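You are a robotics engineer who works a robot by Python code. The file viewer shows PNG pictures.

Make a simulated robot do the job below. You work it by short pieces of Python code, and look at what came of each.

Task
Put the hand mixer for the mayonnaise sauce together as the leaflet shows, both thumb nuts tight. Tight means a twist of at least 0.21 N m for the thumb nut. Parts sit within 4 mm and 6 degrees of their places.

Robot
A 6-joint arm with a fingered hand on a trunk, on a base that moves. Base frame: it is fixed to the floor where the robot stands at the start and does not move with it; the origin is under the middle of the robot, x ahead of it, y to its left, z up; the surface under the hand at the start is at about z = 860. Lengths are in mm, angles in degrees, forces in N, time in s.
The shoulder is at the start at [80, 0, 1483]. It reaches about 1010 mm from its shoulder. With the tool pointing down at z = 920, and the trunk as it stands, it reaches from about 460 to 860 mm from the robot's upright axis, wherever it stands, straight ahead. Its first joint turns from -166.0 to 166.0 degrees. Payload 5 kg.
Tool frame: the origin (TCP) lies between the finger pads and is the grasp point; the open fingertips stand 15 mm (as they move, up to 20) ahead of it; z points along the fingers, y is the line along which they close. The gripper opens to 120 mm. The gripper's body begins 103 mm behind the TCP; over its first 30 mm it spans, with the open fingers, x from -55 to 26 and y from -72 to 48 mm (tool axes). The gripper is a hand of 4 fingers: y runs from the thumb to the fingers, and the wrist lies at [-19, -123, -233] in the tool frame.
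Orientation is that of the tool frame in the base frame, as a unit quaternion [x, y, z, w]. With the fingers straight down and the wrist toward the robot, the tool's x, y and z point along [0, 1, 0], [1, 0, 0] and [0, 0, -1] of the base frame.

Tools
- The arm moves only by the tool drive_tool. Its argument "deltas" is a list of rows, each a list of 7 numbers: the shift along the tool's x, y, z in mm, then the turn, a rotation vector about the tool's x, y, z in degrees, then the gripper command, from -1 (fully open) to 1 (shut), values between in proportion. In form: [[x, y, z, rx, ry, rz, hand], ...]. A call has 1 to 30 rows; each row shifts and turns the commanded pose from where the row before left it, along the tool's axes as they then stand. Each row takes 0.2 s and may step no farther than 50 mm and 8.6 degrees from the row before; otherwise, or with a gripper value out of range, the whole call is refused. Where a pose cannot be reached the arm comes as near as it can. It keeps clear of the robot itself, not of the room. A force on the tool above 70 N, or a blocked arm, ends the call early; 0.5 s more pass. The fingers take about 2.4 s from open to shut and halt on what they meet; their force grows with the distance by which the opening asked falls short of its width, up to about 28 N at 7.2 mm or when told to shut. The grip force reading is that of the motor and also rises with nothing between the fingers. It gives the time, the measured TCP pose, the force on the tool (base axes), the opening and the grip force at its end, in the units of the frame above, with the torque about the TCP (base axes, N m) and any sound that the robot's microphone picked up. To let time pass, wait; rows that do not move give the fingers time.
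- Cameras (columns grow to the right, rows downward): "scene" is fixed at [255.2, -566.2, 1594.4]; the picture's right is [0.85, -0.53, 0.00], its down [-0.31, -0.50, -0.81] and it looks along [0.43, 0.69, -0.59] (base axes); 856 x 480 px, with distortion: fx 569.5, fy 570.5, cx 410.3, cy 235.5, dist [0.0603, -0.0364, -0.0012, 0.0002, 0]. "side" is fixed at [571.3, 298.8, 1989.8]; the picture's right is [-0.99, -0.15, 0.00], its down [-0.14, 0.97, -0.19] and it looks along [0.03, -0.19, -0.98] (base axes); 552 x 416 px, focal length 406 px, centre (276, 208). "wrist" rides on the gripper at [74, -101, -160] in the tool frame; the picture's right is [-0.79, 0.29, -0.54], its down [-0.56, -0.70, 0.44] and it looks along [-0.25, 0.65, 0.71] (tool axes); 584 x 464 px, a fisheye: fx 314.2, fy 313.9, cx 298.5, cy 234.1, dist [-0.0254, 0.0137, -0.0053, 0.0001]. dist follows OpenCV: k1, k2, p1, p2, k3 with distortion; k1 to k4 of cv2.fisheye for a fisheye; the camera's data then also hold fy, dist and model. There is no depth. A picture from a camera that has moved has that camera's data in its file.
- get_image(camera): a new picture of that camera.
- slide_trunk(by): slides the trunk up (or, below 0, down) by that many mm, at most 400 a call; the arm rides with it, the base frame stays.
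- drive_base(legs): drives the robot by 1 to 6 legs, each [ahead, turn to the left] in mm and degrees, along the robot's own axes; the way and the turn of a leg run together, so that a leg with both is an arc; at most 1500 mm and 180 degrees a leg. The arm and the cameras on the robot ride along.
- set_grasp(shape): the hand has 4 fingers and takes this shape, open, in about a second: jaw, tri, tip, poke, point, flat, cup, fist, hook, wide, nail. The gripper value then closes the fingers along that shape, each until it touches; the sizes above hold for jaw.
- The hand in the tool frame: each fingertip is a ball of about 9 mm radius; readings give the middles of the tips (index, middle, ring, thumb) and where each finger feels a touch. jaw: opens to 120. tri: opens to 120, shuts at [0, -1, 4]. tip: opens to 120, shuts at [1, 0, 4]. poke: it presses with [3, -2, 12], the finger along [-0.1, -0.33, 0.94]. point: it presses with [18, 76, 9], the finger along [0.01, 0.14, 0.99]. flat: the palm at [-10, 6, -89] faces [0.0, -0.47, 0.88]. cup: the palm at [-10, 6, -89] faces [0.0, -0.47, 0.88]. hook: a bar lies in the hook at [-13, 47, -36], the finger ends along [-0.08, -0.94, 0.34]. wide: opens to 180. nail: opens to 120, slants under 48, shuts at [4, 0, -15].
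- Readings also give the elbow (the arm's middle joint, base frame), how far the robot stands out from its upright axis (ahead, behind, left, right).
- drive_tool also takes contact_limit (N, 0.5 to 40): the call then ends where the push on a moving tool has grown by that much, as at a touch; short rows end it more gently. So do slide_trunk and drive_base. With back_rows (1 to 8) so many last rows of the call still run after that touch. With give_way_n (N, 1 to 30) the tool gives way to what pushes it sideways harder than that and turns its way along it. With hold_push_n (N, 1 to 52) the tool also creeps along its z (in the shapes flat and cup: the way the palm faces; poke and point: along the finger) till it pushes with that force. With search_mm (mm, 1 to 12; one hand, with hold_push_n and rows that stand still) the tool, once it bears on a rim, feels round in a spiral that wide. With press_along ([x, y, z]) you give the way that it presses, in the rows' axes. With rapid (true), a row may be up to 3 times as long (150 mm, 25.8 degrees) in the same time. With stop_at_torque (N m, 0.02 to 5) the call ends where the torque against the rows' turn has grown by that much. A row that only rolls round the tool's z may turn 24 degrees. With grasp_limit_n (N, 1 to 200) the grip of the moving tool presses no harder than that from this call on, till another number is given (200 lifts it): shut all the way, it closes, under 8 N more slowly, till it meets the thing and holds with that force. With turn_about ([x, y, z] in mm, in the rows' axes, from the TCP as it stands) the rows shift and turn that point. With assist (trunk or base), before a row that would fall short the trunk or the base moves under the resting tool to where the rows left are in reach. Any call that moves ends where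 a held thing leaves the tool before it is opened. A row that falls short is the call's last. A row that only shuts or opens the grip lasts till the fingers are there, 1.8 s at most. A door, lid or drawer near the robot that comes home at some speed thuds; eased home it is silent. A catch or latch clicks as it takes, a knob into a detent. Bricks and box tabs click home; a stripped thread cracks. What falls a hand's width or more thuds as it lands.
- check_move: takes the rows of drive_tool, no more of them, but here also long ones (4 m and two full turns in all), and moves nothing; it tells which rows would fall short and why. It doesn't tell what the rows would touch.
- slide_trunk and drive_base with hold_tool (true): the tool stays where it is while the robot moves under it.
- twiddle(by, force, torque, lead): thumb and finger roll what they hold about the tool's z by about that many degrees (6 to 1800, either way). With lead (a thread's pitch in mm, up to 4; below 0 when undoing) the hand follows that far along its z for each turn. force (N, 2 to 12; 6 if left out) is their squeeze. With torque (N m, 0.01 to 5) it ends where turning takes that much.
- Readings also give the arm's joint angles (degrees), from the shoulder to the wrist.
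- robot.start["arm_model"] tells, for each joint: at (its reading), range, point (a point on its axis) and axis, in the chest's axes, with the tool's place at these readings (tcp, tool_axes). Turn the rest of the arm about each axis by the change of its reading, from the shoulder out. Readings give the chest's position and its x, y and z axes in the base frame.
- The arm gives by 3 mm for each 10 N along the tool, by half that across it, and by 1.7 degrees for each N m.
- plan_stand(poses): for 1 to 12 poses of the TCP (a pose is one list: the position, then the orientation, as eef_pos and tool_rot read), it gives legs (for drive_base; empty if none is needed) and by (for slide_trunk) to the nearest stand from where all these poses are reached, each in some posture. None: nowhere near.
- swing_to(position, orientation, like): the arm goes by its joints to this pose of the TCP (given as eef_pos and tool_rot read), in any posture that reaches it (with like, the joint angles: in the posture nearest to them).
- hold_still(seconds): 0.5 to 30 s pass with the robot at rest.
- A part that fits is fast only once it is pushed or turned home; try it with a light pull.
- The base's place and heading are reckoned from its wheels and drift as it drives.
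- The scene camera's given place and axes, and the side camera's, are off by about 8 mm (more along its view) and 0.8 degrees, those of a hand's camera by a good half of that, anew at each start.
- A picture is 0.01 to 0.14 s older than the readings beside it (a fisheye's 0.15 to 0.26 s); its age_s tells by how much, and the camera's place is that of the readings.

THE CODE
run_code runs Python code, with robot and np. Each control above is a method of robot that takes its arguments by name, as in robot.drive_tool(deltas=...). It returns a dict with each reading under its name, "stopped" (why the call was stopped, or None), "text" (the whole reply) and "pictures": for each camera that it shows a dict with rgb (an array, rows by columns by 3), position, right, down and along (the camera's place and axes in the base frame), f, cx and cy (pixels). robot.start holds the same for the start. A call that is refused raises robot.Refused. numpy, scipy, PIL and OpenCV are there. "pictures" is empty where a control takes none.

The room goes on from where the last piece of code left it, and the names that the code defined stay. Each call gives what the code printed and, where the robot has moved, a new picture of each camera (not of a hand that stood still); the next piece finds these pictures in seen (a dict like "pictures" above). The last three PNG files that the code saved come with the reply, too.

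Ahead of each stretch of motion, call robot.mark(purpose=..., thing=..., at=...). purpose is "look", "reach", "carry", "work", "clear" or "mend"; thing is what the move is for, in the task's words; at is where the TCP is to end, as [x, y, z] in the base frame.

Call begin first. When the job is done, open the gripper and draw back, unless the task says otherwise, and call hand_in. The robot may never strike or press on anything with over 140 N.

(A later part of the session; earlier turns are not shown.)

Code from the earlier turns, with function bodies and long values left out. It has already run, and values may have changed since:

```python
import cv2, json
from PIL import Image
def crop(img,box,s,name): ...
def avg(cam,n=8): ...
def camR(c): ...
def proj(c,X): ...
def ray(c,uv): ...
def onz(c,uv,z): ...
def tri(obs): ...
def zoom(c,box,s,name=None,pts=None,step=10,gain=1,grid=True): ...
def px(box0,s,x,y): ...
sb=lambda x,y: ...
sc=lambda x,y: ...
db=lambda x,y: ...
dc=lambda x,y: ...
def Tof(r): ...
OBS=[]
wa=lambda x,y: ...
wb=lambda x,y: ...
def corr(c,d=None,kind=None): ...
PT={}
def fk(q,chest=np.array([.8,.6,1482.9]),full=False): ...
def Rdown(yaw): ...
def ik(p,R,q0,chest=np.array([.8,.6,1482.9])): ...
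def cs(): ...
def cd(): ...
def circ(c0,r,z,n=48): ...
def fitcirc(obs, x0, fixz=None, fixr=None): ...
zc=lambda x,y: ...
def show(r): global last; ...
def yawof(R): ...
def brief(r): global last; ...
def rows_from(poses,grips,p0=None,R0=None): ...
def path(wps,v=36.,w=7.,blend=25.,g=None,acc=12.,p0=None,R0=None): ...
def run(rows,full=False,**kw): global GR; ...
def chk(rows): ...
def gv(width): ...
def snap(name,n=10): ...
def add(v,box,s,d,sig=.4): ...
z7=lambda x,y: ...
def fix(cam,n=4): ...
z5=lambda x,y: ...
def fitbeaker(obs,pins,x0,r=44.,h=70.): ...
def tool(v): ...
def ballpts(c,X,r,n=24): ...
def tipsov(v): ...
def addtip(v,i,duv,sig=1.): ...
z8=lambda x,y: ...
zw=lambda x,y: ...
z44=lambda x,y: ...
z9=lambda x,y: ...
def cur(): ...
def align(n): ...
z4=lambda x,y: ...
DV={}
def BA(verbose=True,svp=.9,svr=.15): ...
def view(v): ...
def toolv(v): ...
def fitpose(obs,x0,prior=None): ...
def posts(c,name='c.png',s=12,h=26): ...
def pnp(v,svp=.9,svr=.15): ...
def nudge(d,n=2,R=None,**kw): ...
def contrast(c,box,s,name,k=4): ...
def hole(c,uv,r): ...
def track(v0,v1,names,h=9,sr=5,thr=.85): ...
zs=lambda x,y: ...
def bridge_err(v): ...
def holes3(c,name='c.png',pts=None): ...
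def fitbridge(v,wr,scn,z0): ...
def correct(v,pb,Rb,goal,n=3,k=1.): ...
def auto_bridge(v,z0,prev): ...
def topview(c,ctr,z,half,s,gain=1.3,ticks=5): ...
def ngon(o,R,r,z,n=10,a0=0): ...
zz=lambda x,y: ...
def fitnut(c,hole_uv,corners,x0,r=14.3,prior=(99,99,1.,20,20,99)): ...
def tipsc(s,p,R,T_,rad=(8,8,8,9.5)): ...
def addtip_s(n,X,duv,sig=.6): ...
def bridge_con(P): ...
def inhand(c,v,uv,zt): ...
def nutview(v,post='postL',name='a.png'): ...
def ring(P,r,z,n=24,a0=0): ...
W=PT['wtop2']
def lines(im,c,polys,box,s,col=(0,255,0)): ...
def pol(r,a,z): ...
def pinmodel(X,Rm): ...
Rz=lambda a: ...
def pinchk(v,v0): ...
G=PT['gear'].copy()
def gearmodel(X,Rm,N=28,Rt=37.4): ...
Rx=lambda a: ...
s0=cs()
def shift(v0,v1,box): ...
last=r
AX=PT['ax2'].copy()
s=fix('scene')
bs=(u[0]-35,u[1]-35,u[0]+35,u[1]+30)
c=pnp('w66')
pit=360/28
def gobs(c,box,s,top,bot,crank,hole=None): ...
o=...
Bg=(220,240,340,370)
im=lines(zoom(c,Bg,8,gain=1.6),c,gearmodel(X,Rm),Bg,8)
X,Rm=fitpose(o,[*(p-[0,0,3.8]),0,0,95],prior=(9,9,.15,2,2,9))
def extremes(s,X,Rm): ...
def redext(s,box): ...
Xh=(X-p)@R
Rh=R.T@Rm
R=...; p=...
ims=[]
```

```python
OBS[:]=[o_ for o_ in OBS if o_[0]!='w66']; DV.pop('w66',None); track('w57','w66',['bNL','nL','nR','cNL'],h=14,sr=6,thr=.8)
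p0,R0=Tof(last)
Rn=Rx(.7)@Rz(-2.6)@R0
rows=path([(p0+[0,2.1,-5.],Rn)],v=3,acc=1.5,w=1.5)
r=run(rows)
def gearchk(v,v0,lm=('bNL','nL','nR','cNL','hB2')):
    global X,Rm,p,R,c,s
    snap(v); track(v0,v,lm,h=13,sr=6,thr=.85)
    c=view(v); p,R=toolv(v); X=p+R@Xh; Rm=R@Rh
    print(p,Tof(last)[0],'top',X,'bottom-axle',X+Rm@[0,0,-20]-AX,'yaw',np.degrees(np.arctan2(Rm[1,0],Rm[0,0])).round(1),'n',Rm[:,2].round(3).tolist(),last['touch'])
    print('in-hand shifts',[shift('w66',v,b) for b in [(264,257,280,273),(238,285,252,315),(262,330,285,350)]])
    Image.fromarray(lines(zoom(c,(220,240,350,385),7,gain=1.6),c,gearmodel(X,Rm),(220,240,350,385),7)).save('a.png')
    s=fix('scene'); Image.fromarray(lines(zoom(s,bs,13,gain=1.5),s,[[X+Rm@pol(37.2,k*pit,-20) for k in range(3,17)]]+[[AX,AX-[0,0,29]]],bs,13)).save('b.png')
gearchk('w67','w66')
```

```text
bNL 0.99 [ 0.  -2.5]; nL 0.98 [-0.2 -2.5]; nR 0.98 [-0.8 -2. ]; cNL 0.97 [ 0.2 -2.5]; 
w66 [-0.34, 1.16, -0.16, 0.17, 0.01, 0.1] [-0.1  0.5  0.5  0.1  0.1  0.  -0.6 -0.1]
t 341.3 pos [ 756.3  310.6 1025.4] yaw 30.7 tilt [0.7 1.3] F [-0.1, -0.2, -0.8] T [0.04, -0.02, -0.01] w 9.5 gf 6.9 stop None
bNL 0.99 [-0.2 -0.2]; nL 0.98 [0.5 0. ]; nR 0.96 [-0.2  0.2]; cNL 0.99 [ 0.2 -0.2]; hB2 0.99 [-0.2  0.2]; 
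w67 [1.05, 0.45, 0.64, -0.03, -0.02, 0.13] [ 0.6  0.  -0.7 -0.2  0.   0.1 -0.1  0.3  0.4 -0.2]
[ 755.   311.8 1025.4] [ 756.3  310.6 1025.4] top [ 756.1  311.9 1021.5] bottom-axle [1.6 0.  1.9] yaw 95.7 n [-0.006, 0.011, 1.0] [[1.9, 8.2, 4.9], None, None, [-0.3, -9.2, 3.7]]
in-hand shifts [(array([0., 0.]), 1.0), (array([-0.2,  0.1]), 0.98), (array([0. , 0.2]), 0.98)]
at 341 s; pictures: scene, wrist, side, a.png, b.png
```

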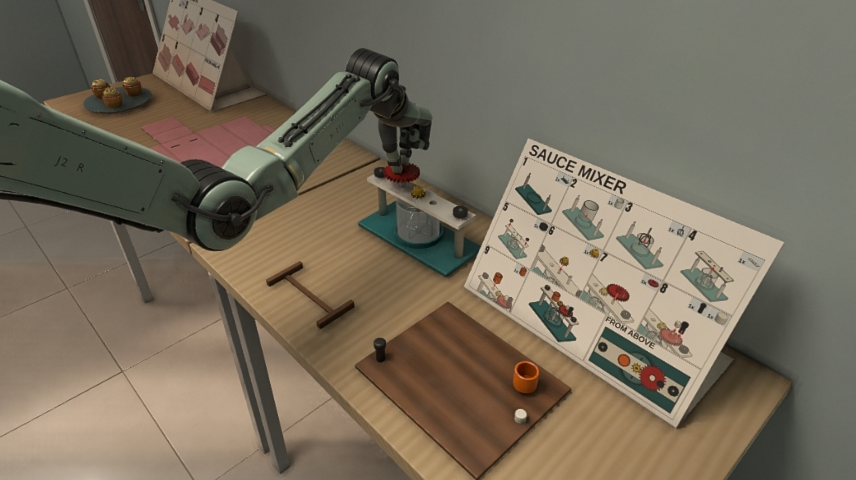

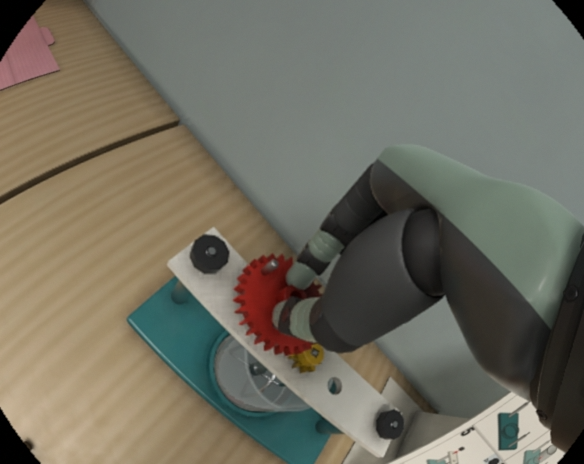

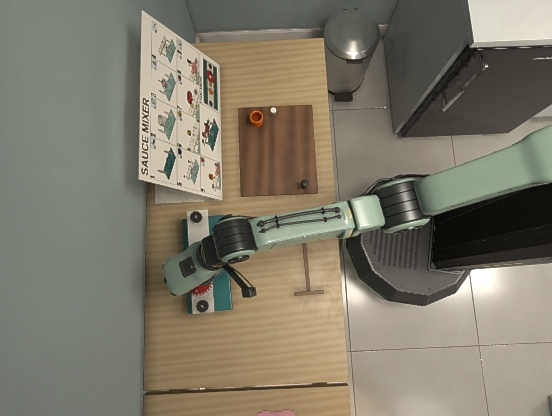

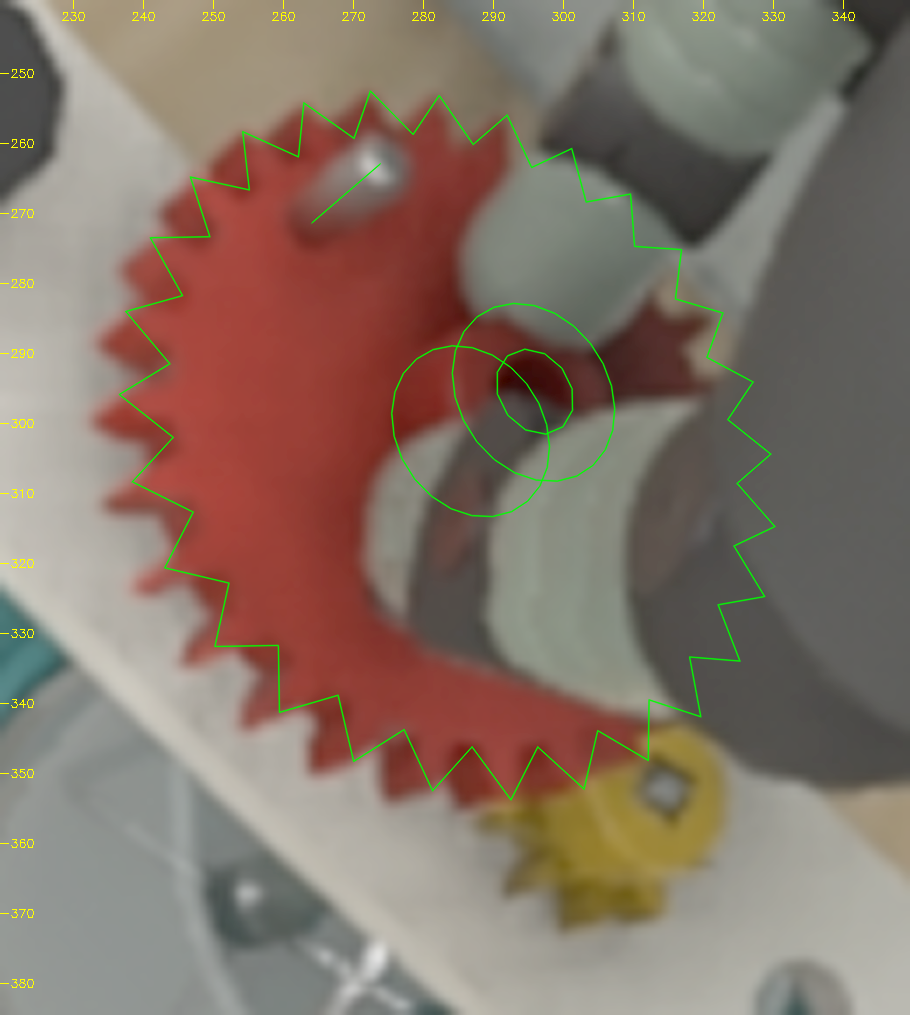

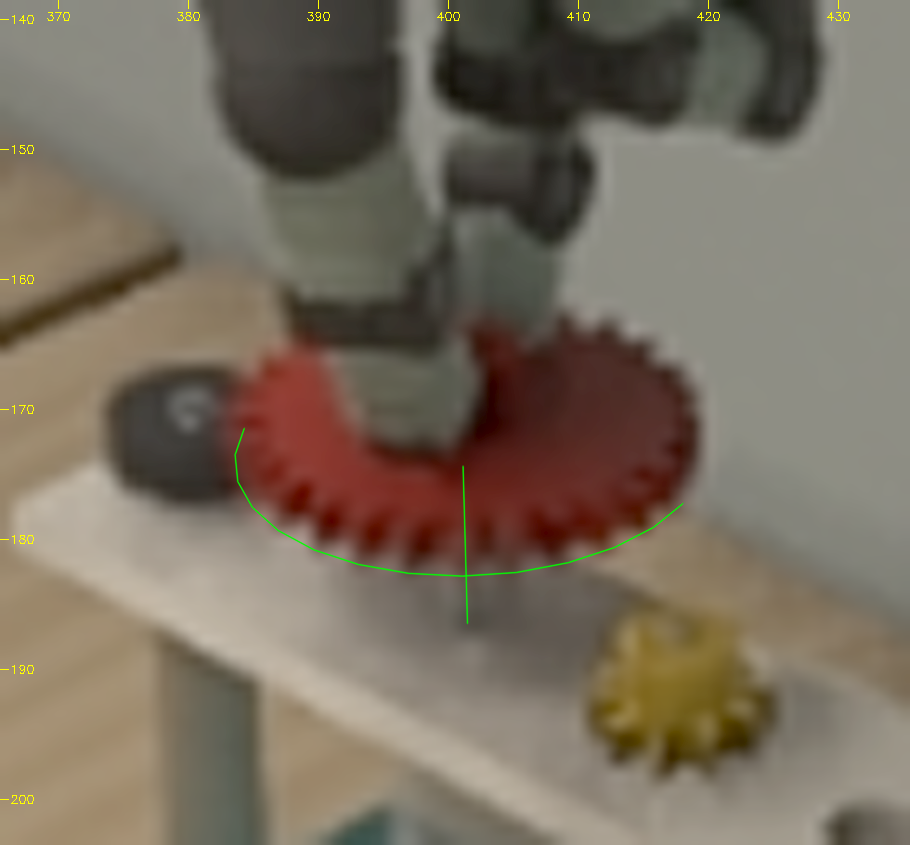

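```python
R0=Tof(last)[1]
rows=[[*(R0.T@np.array(d)),0,0,0,1] for d in [(-.3,0,-.8),(-.2,0,-1.)]+[(0,0,-1.2)]*7+[(0,0,-2)]*4]
r=run(rows,contact_limit=1.8)
gearchk('w68','w67')
```

```text
t 344.4 pos [ 753.5  312.5 1008. ] yaw 30.7 tilt [0.8 1.2] F [1.0, 0.0, -0.5] T [0.0, -0.02, -0.06] w 9.5 gf 7.3 stop None
bNL 0.99 [-0.5  0.8]; nL 0.98 [0.  0.2]; nR 0.86 [0.2 0.5]; cNL 0.99 [-0.8  0.8]; hB2 0.99 [0.  0.5]; 
w68 [0.07, -0.04, 0.28, -0.03, -0.05, -0.05] [ 0.2 -0.3 -1.   0.6 -0.1 -0.   0.8 -0.6  0.2  0.2]
[ 754.2  313.  1007.5] [ 753.5  312.5 1008. ] top [ 755.3  313.1 1003.6] bottom-axle [  0.8   1.3 -16. ] yaw 95.5 n [-0.006, 0.01, 1.0] [[2.5, 7.9, 4.6], None, None, [-0.1, -8.6, 3.3]]
in-hand shifts [(array([-0.5,  1.2]), 0.94), (array([0.4, 2.5]), 0.85), (array([2.1, 1.5]), 0.93)]
at 344 s; pictures: scene, wrist, side, a.png, b.png
```

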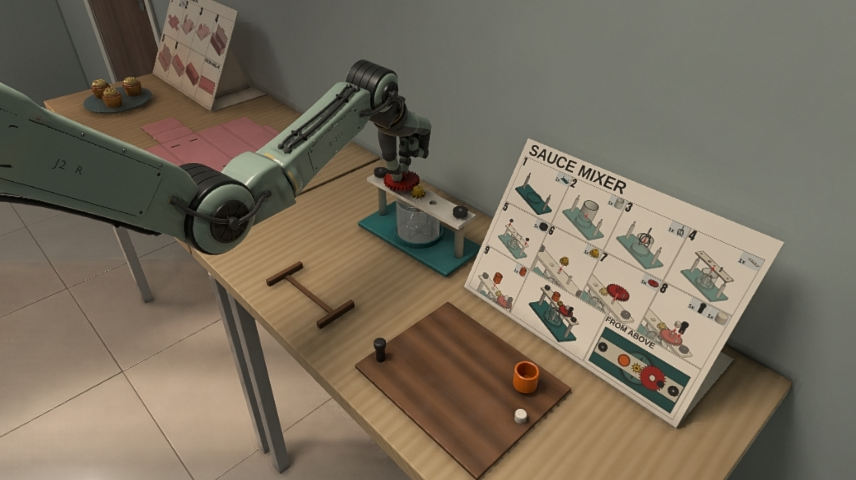

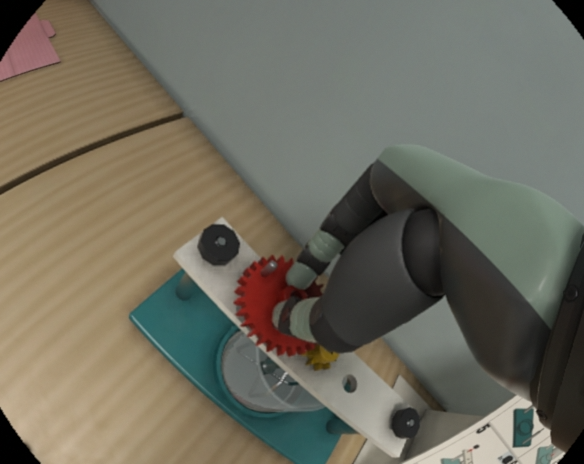

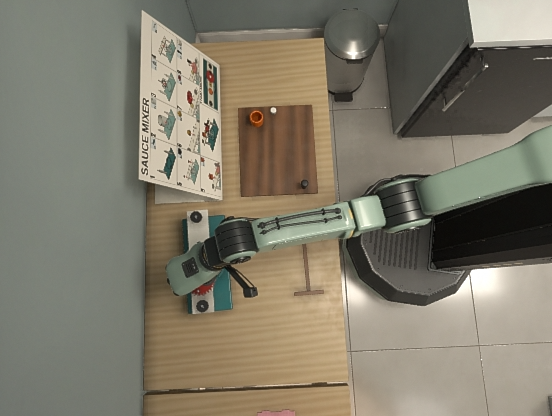

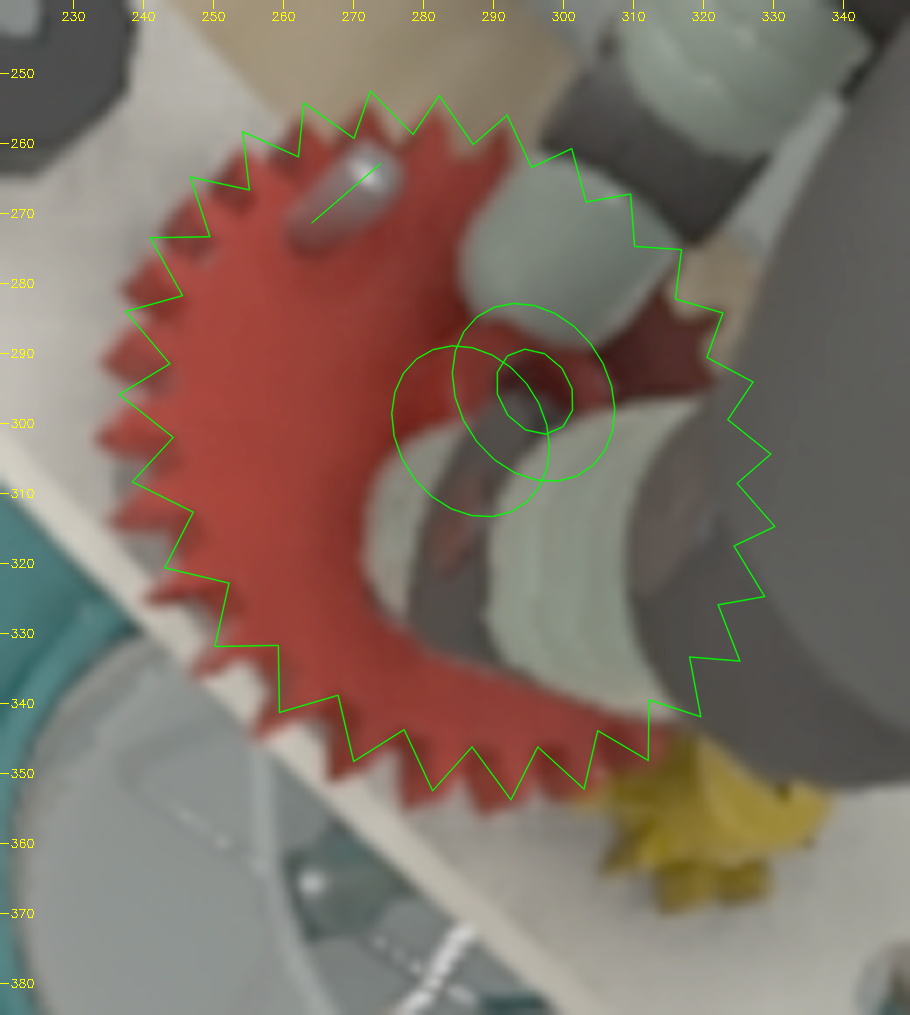

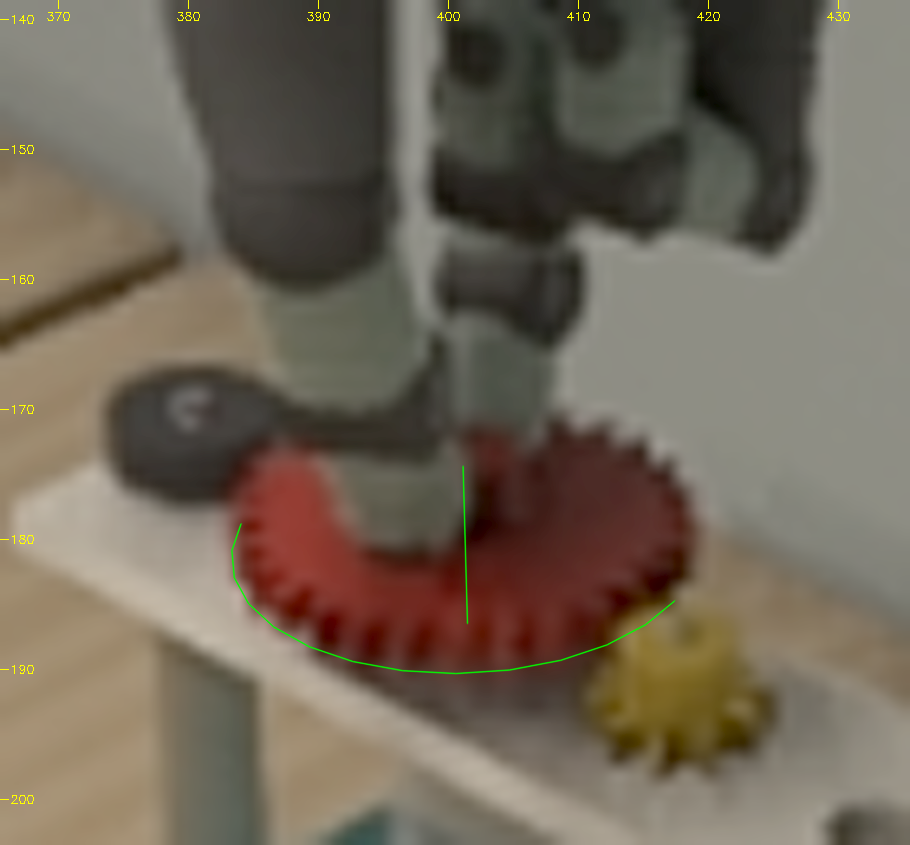

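```python
o=gobs(c,(220,240),7,{-3:(435,106),-2:(367,100),-1:(302,116),0:(243,150)},{2:(122,288),3:(99,362),4:(95,440),5:(107,523),6:(143,602),7:(193,675),8:(257,738),9:(330,780),10:(405,808),11:(485,813)},(376,170))
X,Rm=fitpose(o,[*AX[:2],p[2]-3.5,0,0,96],prior=(.5,.5,.7,1.5,1.5,9))
for q in [(568,803),(602,873),(662,913),(727,905)]:
    Y=onz(c,px((220,240),7,*q),970.8)-W; print(np.hypot(Y[0],Y[1]).round(1),(np.degrees(np.arctan2(Y[1],Y[0]))%36+108).round(1),end=' | ')
Image.fromarray(np.hstack([topview(c,(W+AX)/2+[4,-14,0],X[2]-20,25,12),topview(c,(W+AX)/2+[4,-14,0],970.8,25,12)])).save('a.png')
```

```text
pose [ 755.3  312.5 1003.5   -1.8   -1.2   96.7] sd [0.3 0.2 0.4 0.6 0.8 0.3] res [ 0.3 -0.7  0.1  0.3 -0.2 -0.2 -0.6 -0.9 -0.  -0.7  0.2 -1.2  0.  -0.5  0.7 -0.3 -0.1  0.5 -0.1  0.8 -0.1  0.3 -0.1  1.2  0.6  0.6 -0.3  1.1 -0.2  0.7  1.3
  1.8 -0.7 -1.2 -0.8  0.1]
14.5 116.0 | 14.4 114.5 | 14.6 113.3 | 14.5 112.9 |
at 344 s; pictures: a.png
```

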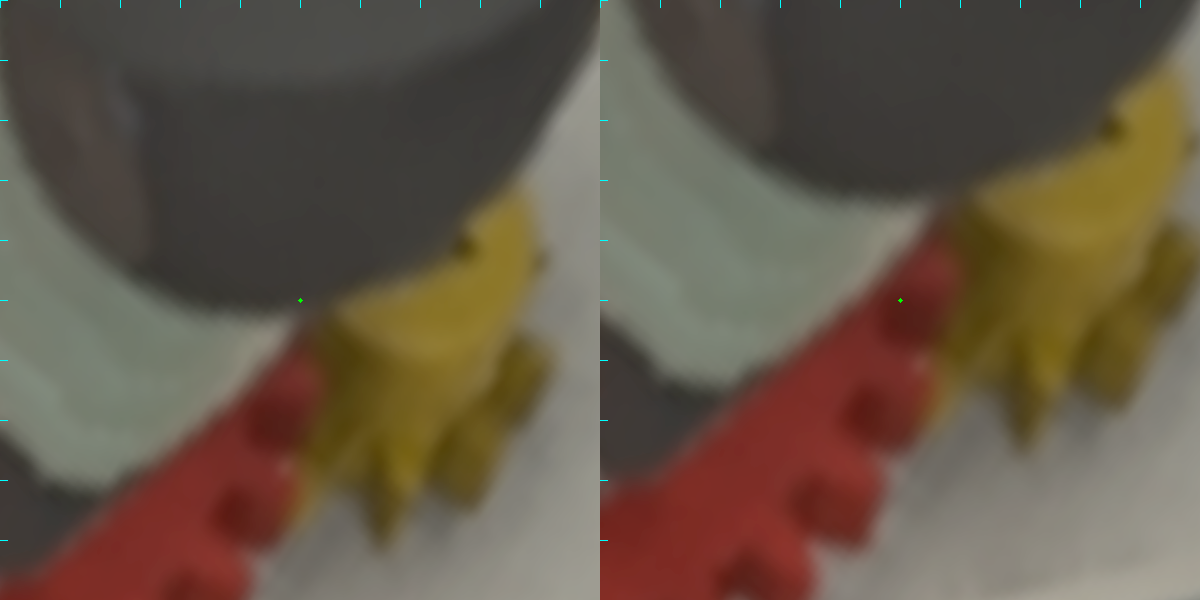

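```python
Xh=(X-p)@R; Rh=R.T@Rm
R0=Tof(last)[1]
rows=[[*(R0.T@np.array((0,-.3,-1.))),0,0,1.,1]]*2+[[*(R0.T@np.array((0,0,-1.3))),0,0,0,1]]*11
r=run(rows,contact_limit=2.5)
gearchk('w69','w68')
```

```text
t 347.4 pos [754.8 312.2 996.5] yaw 28.8 tilt [0.8 1.4] F [0.3, 0.6, 0.1] T [-0.01, -0.02, 0.05] w 9.3 gf 7.0 stop stopped in row 12: the force on the tool changed by as much as was asked; the commanded pose now lies on the row's line, as far along as the tool got
bNL 1.00 [-0.5  0.2]; nL 0.98 [-0.2 -0.5]; nR 0.96 [1.2 0.8]; cNL 0.98 [-0.8  0. ]; hB2 0.99 [1. 1.]; 
w69 [0.97, -0.38, 2.15, -0.03, 0.06, -0.03] [-0.2  0.3  0.1  0.7 -0.3  0.1  0.5 -0.4 -0.4 -0.8]
[754.6 312.4 994.5] [754.8 312.2 996.5] top [755.7 311.9 990.5] bottom-axle [  1.5  -0.4 -29.1] yaw 94.8 n [-0.02, 0.031, 0.999] [[2.2, 8.1, 5.4], None, None, [0.0, -7.9, 3.9]]
in-hand shifts [(array([-0.2,  0.4]), 0.97), (array([0.4, 0.9]), 0.96), (array([0.9, 0.5]), 0.94)]
at 347 s; pictures: scene, wrist, side, a.png, b.png
```

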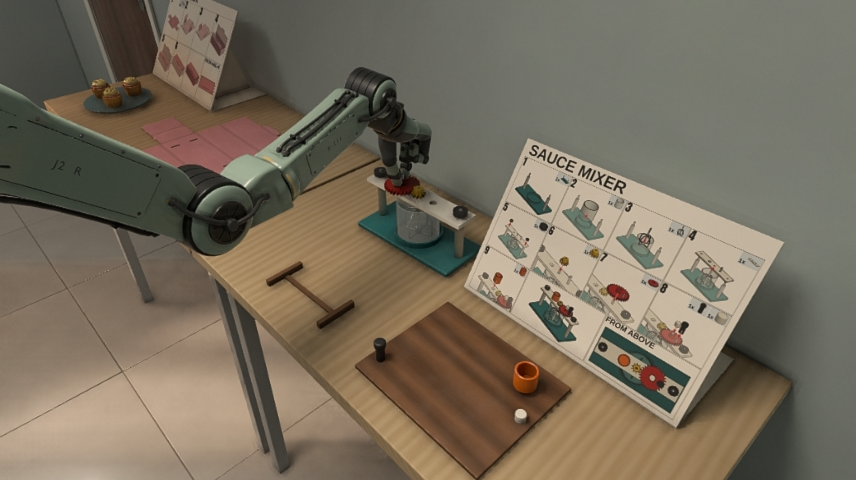

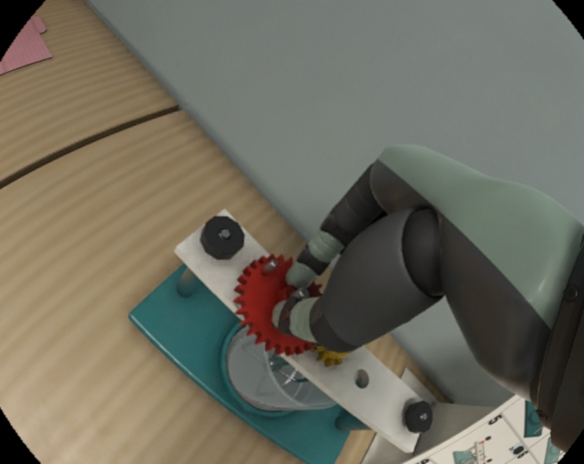

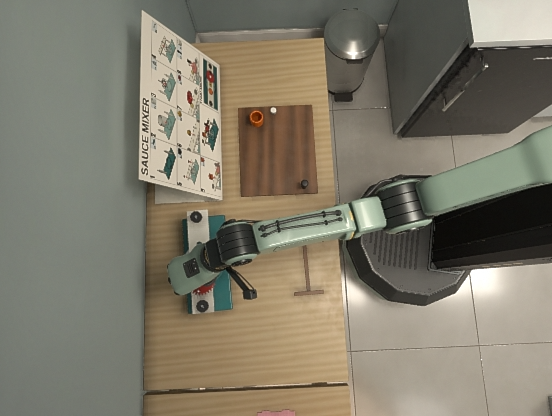

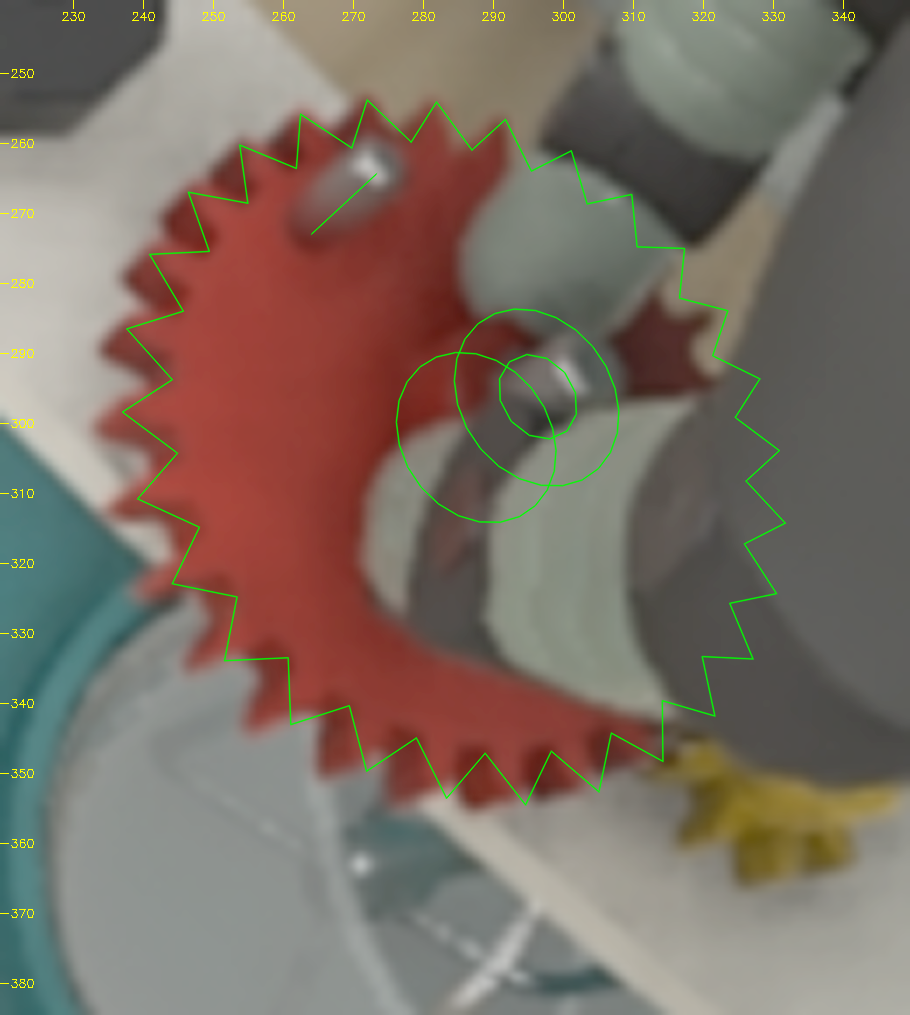

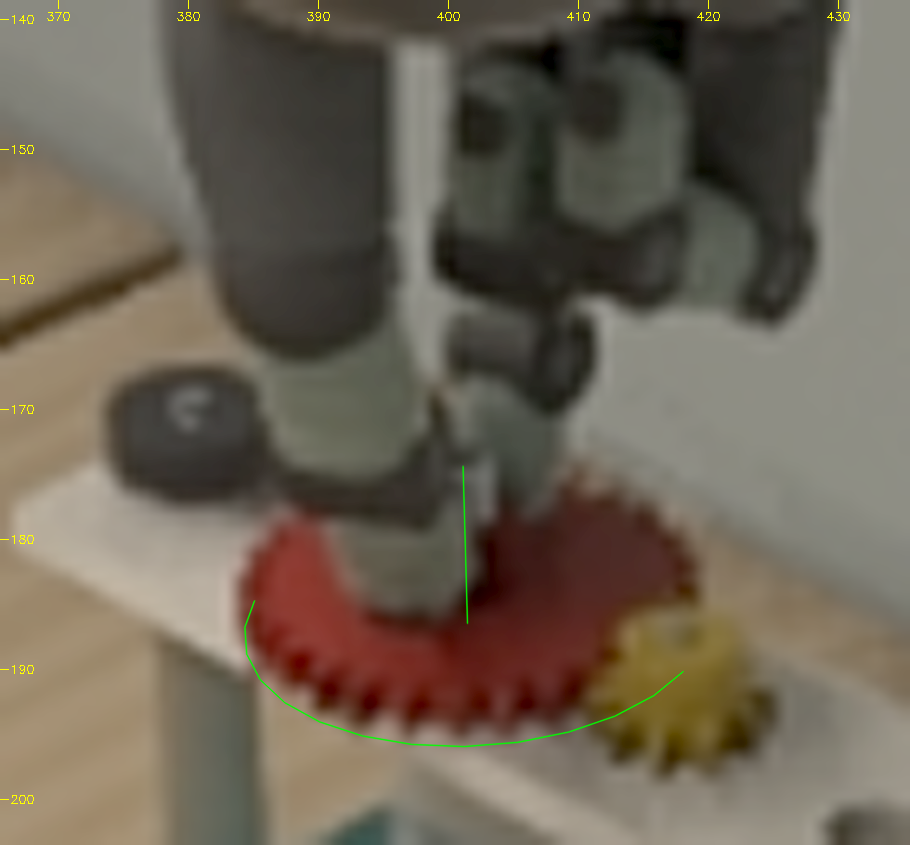

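```python
K=PT['knob'].copy(); print(K)
ims=[]
for v in ['w47','w45','w53']:
    cc=view(v); q=proj(cc,[K,K-[0,0,42]]); m=q.mean(0).astype(int); bb=(m[0]-28,m[1]-34,m[0]+28,m[1]+34)
    ims.append(lines(zoom(cc,bb,9,gain=2.),cc,[ring(K,7.5,867.2),ring(K,10.5,K[2]-6),ring(K,7.5,K[2]-22),ring(K,6,K[2])],bb,9))
Image.fromarray(np.hstack(ims)).save('a.png')
ims=[]
for v in ['w47','w45']:
    cc=view(v); o_=cc['position']; d=K-o_; d[2]=0; d/=np.linalg.norm(d); e=np.array([d[1],-d[0],0])
    g=np.arange(-20,20,.1); h=np.arange(15,-55,-.1); Xg=K+g[None,:,None]*e+h[:,None,None]*np.array([0,0,1.])
    uv=proj(cc,Xg.reshape(-1,3)).astype(np.float32).reshape(len(h),len(g),2); im=cv2.remap(cc['rgb'],uv[...,0],uv[...,1],cv2.INTER_CUBIC); im=(255*(im/255.)**(1/1.8)).astype(np.uint8)
    for k in range(0,700,50): cv2.line(im,(0,k),(8,k),(0,255,255)); cv2.putText(im,str(15-k//10),(10,k+4),0,.4,(0,255,255),1)
    for k in range(0,400,50): cv2.line(im,(k,0),(k,8),(0,255,255))
    ims.append(im); print(np.degrees(np.arctan2(o_[2]-K[2]+10,np.hypot(*(K-o_)[:2]))))
Image.fromarray(np.hstack(ims)).save('b.png')
```

```text
[532.8  11.4 909.2]
34.300806017736754
40.206391602800714
at 347 s; pictures: a.png, b.png
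```

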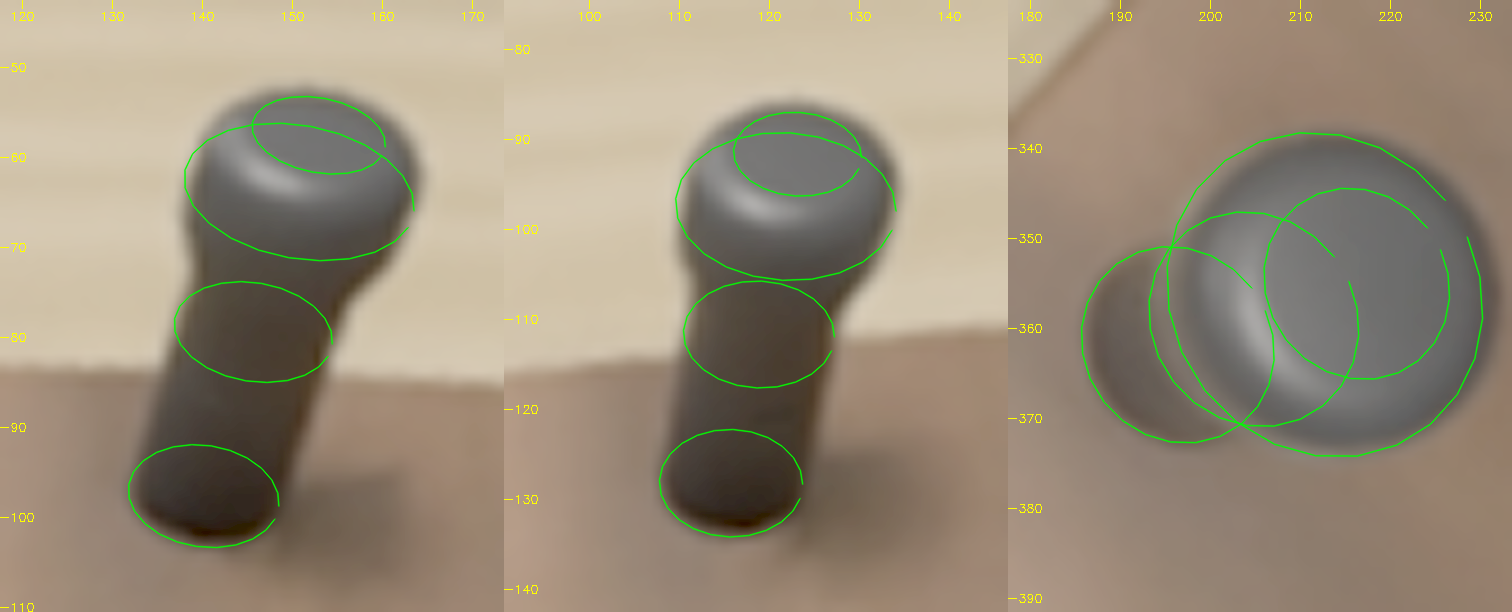

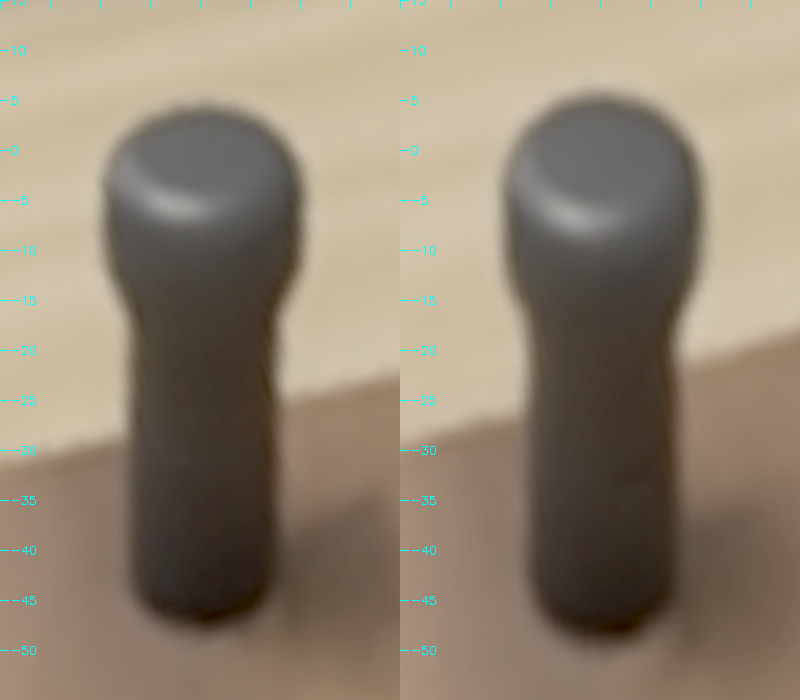

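```python
robot.mark(purpose='clear',thing='gear',at=[755,312,1030])
r=run([[0,0,0,0,0,0,gv(26)],[0,0,-2,0,0,0,gv(32)]])
robot.mark(purpose='reach',thing='knob',at=[533,11,893])
p0,R0=Tof(last)
rows=path([(p0+[0,0,42],27,gv(34)),((660,170,1025),18,gv(35)),((K[0]+6,K[1]+8,962),10,gv(35)),((K[0]+1.5,K[1]+.5,930),10,gv(35))],v=38,acc=8,blend=22)
print(len(rows)); chk(rows)
r=run(rows)
snap('w70'); c=view('w70')
names=['knob','tNL','tFL','tFR','tNR','bNR','bNL','cup','cap','postR','postL']
pts=proj(c,[PT[n] for n in names]); print(dict(zip(names,pts.round(1).tolist())))
Image.fromarray(zoom(c,(80,0,480,440),2.5,pts=pts,gain=1.3,step=20)).save('b.png')
Bk=(240,265,320,345)
Image.fromarray(lines(zoom(c,Bk,11,gain=2.),c,[ring(K,7.5,867.2),ring(K,10,K[2]-5),ring(K,6,K[2])],Bk,11)).save('a.png')
s=fix('scene',8); zoom(s,(360,150,480,230),9,'c.png',gain=1.4);
```

```text
t 349.3 pos [754.1 311.4 996.4] yaw 28.8 tilt [0.8 1.4] F [-0.1, -0.4, 0.7] T [0.02, 0.0, -0.02] w 33.7 gf 0.1 stop None
16
every row is in reach
fingertips at the last pose, as now bent (base frame): [[557.0, 18.0, 926.0], [532.0, 1.0, 987.0], [531.0, -21.0, 996.0], [507.0, 8.0, 928.0]]
t 352.9 pos [533.6  13.1 929.1] yaw 10.0 tilt [-0.3  0.2] F [-0.2, -0.1, 0.7] T [-0.01, 0.0, 0.0] w 34.7 gf 0.1 stop None
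{'knob': [285.2, 303.9], 'tNL': [219.7, 348.6], 'tFL': [299.3, 172.8], 'tFR': [443.1, 283.9], 'tNR': [432.1, 431.4], 'bNR': [277.5, 124.0], 'bNL': [119.0, 31.8], 'cup': [449.4, 288.6], 'cap': [443.2, 339.4], 'postR': [327.0, 34.4], 'postL': [182.9, -45.0]}
at 353 s; pictures: scene, wrist, side, b.png, a.png, c.png
```

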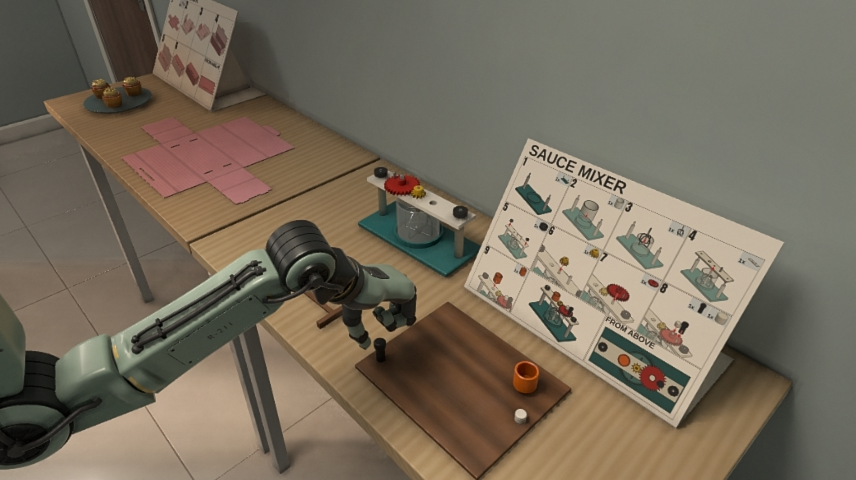

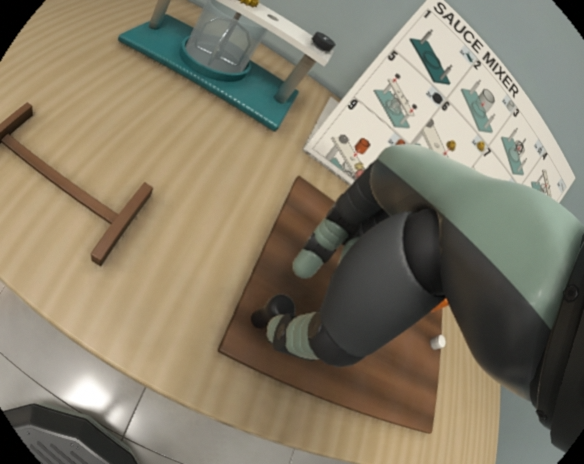

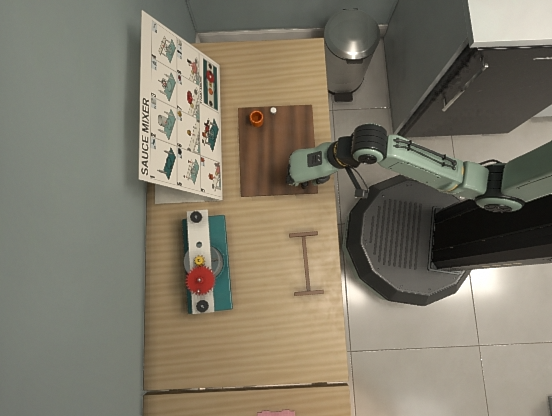

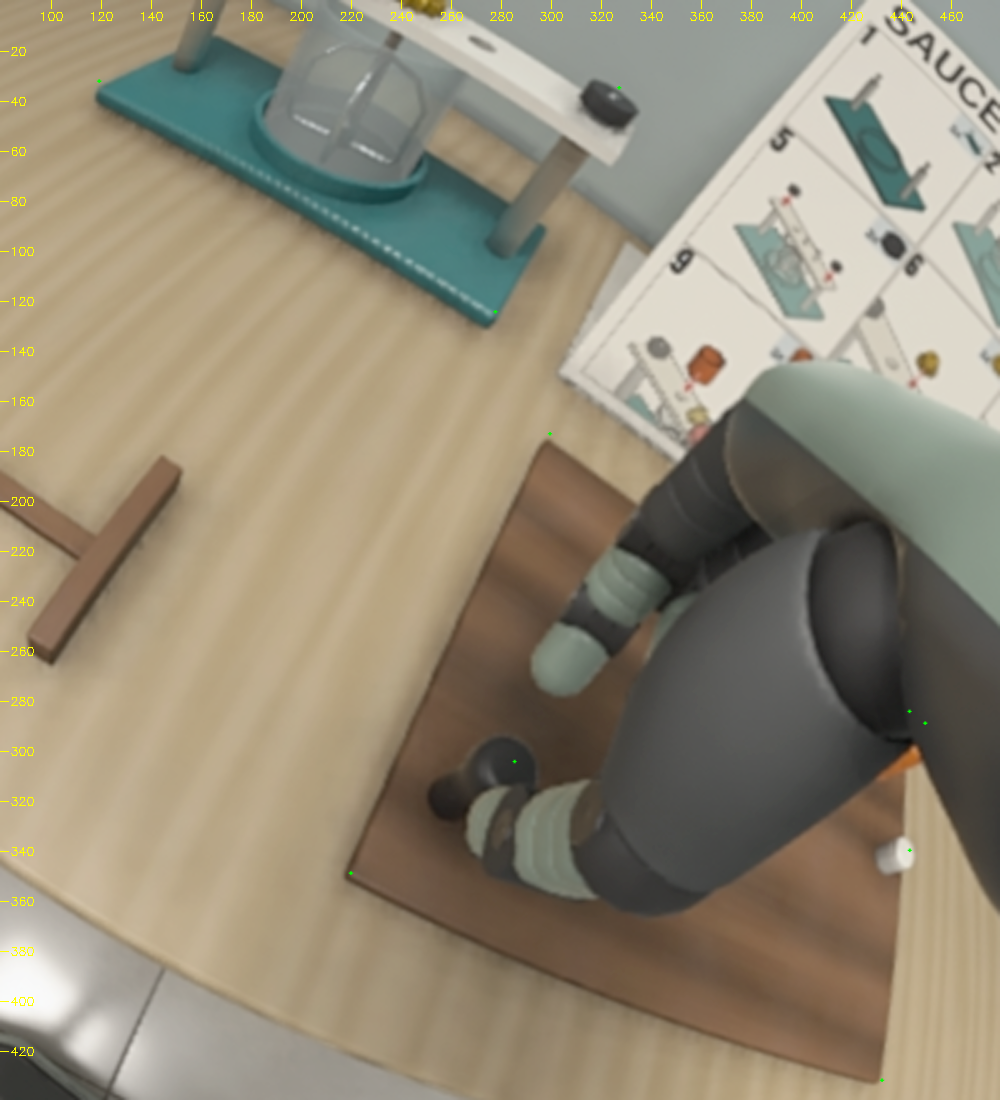

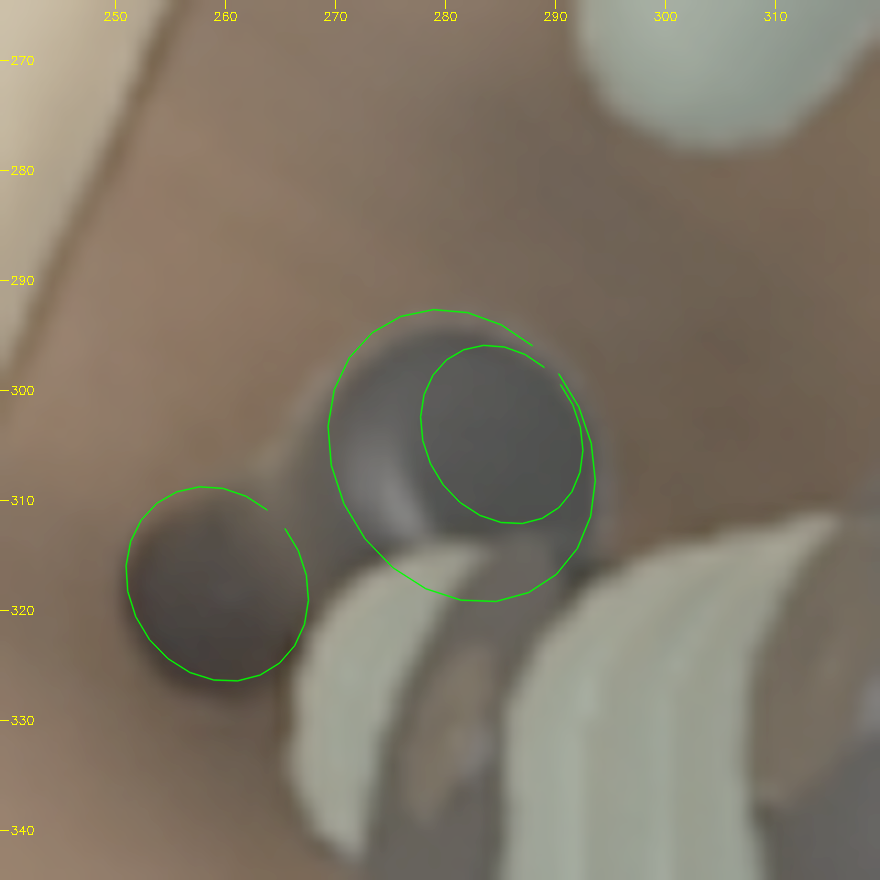

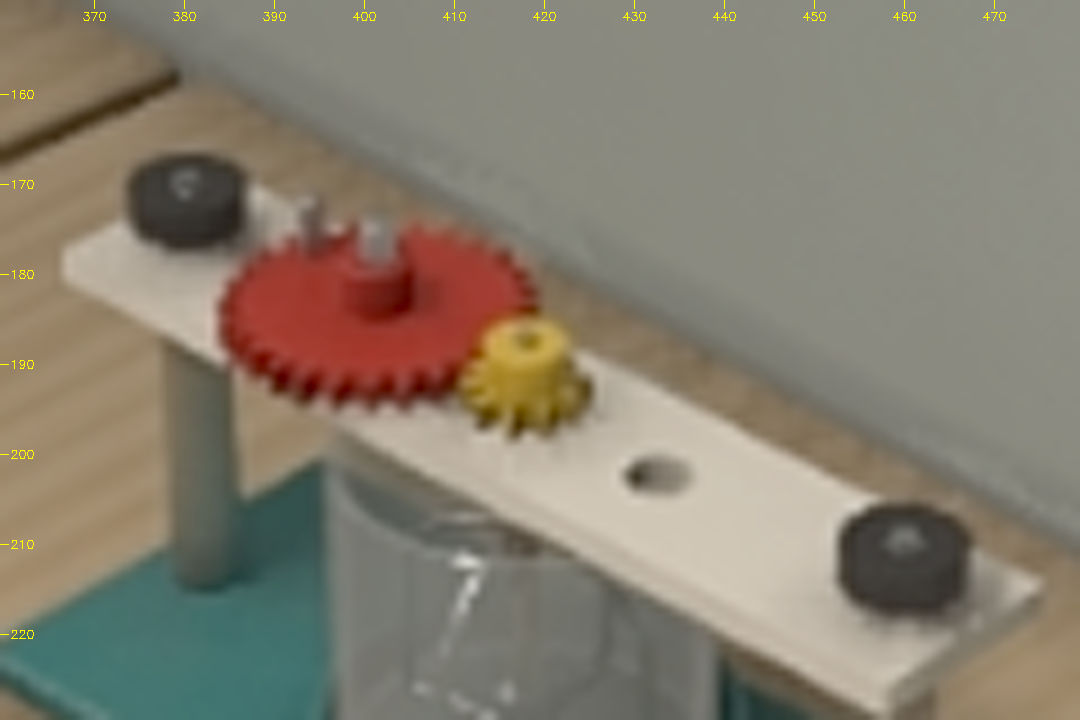

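```python
add('w70',(80,0),2.5,{'tNL':(346,877,.6),'tFL':(547,439,.6),'tNR':(880,1083,.7),'bNR':(490,322,.8),'cap':(903,852,.6),'postR':(614,93,.8)})
add('w70',(240,265),11,{'knob':(497,450,.5)})
c=pnp('w70'); p,R=toolv('w70'); print(p,Tof(last)[0],(K-p)@R)
Image.fromarray(lines(zoom(c,Bk,11,gain=2.),c,[ring(K,7.5,867.2),ring(K,10,K[2]-5),ring(K,6,K[2])],Bk,11)).save('c.png')
p0,R0=Tof(last); Rg=Rdown(10)
dlt=K-Rg@np.array([1.,-.7,-15.])-p; print(dlt)
rows=path([(p0+dlt*[1,1,.4],Rg),(p0+dlt,Rg,gv(32))],v=9,acc=3,blend=6,w=2)
r=run(rows,contact_limit=2.)
snap('w71'); track('w70','w71',['tNL','tFL','tNR','bNR','cap'],h=9,sr=6)
c=view('w71'); p,R=toolv('w71'); print(p,Tof(last)[0],(K-p)@R,last['fingertips'])
Bk=(255,250,335,330)
Image.fromarray(lines(zoom(c,Bk,11,gain=2.),c,[ring(K,7.5,867.2),ring(K,10,K[2]-5),ring(K,6,K[2])],Bk,11)).save('a.png')
s=fix('scene',6); u=proj(s,K)[0].astype(int); bk=(u[0]-30,u[1]-25,u[0]+30,u[1]+30); zoom(s,bk,14,'b.png',gain=1.8);
```

```text
w70 [0.92, -1.06, -0.04, -0.27, -0.2, -0.07] [ 1.5 -0.1 -0.6 -0.3 -0.8 -0.5  0.8 -2.7  1.8  0.7  0.5 -0.1 -1.6  0.7]
[532.9  13.8 931.2] [533.6  13.1 929.1] [-2.5 -0.5 21.9]
[  0.8  -3.2 -37. ]
t 355.0 pos [535.4  11.4 893.5] yaw 10.0 tilt [0.2 0.1] F [-0.4, 0.6, 0.4] T [0.01, 0.0, -0.01] w 33.6 gf 0.1 stop None
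tNL 0.99 [-2.   0.2]; tFL 1.00 [-1.5  0.2]; tNR 1.00 [-0.8  0.5]; bNR 0.92 [-1.2  0.8]; cap 0.55 [-6.   2.8]; 
w71 [1.39, -0.45, -0.19, -0.11, -0.07, -0.04] [ 0.3  0.2  0.4  0.5 -0.4 -0.1 -0.2 -0.8]
[535.7  10.4 893.6] [535.4  11.4 893.5] [  1.5  -2.7 -15.6] [[1.3, 24.9, 4.6], [-13.1, -3.6, -55.7], [-33.4, -8.3, -64.7], [0.1, -26.0, 3.4]]
at 355 s; pictures: scene, wrist, side, c.png, a.png, b.png
```

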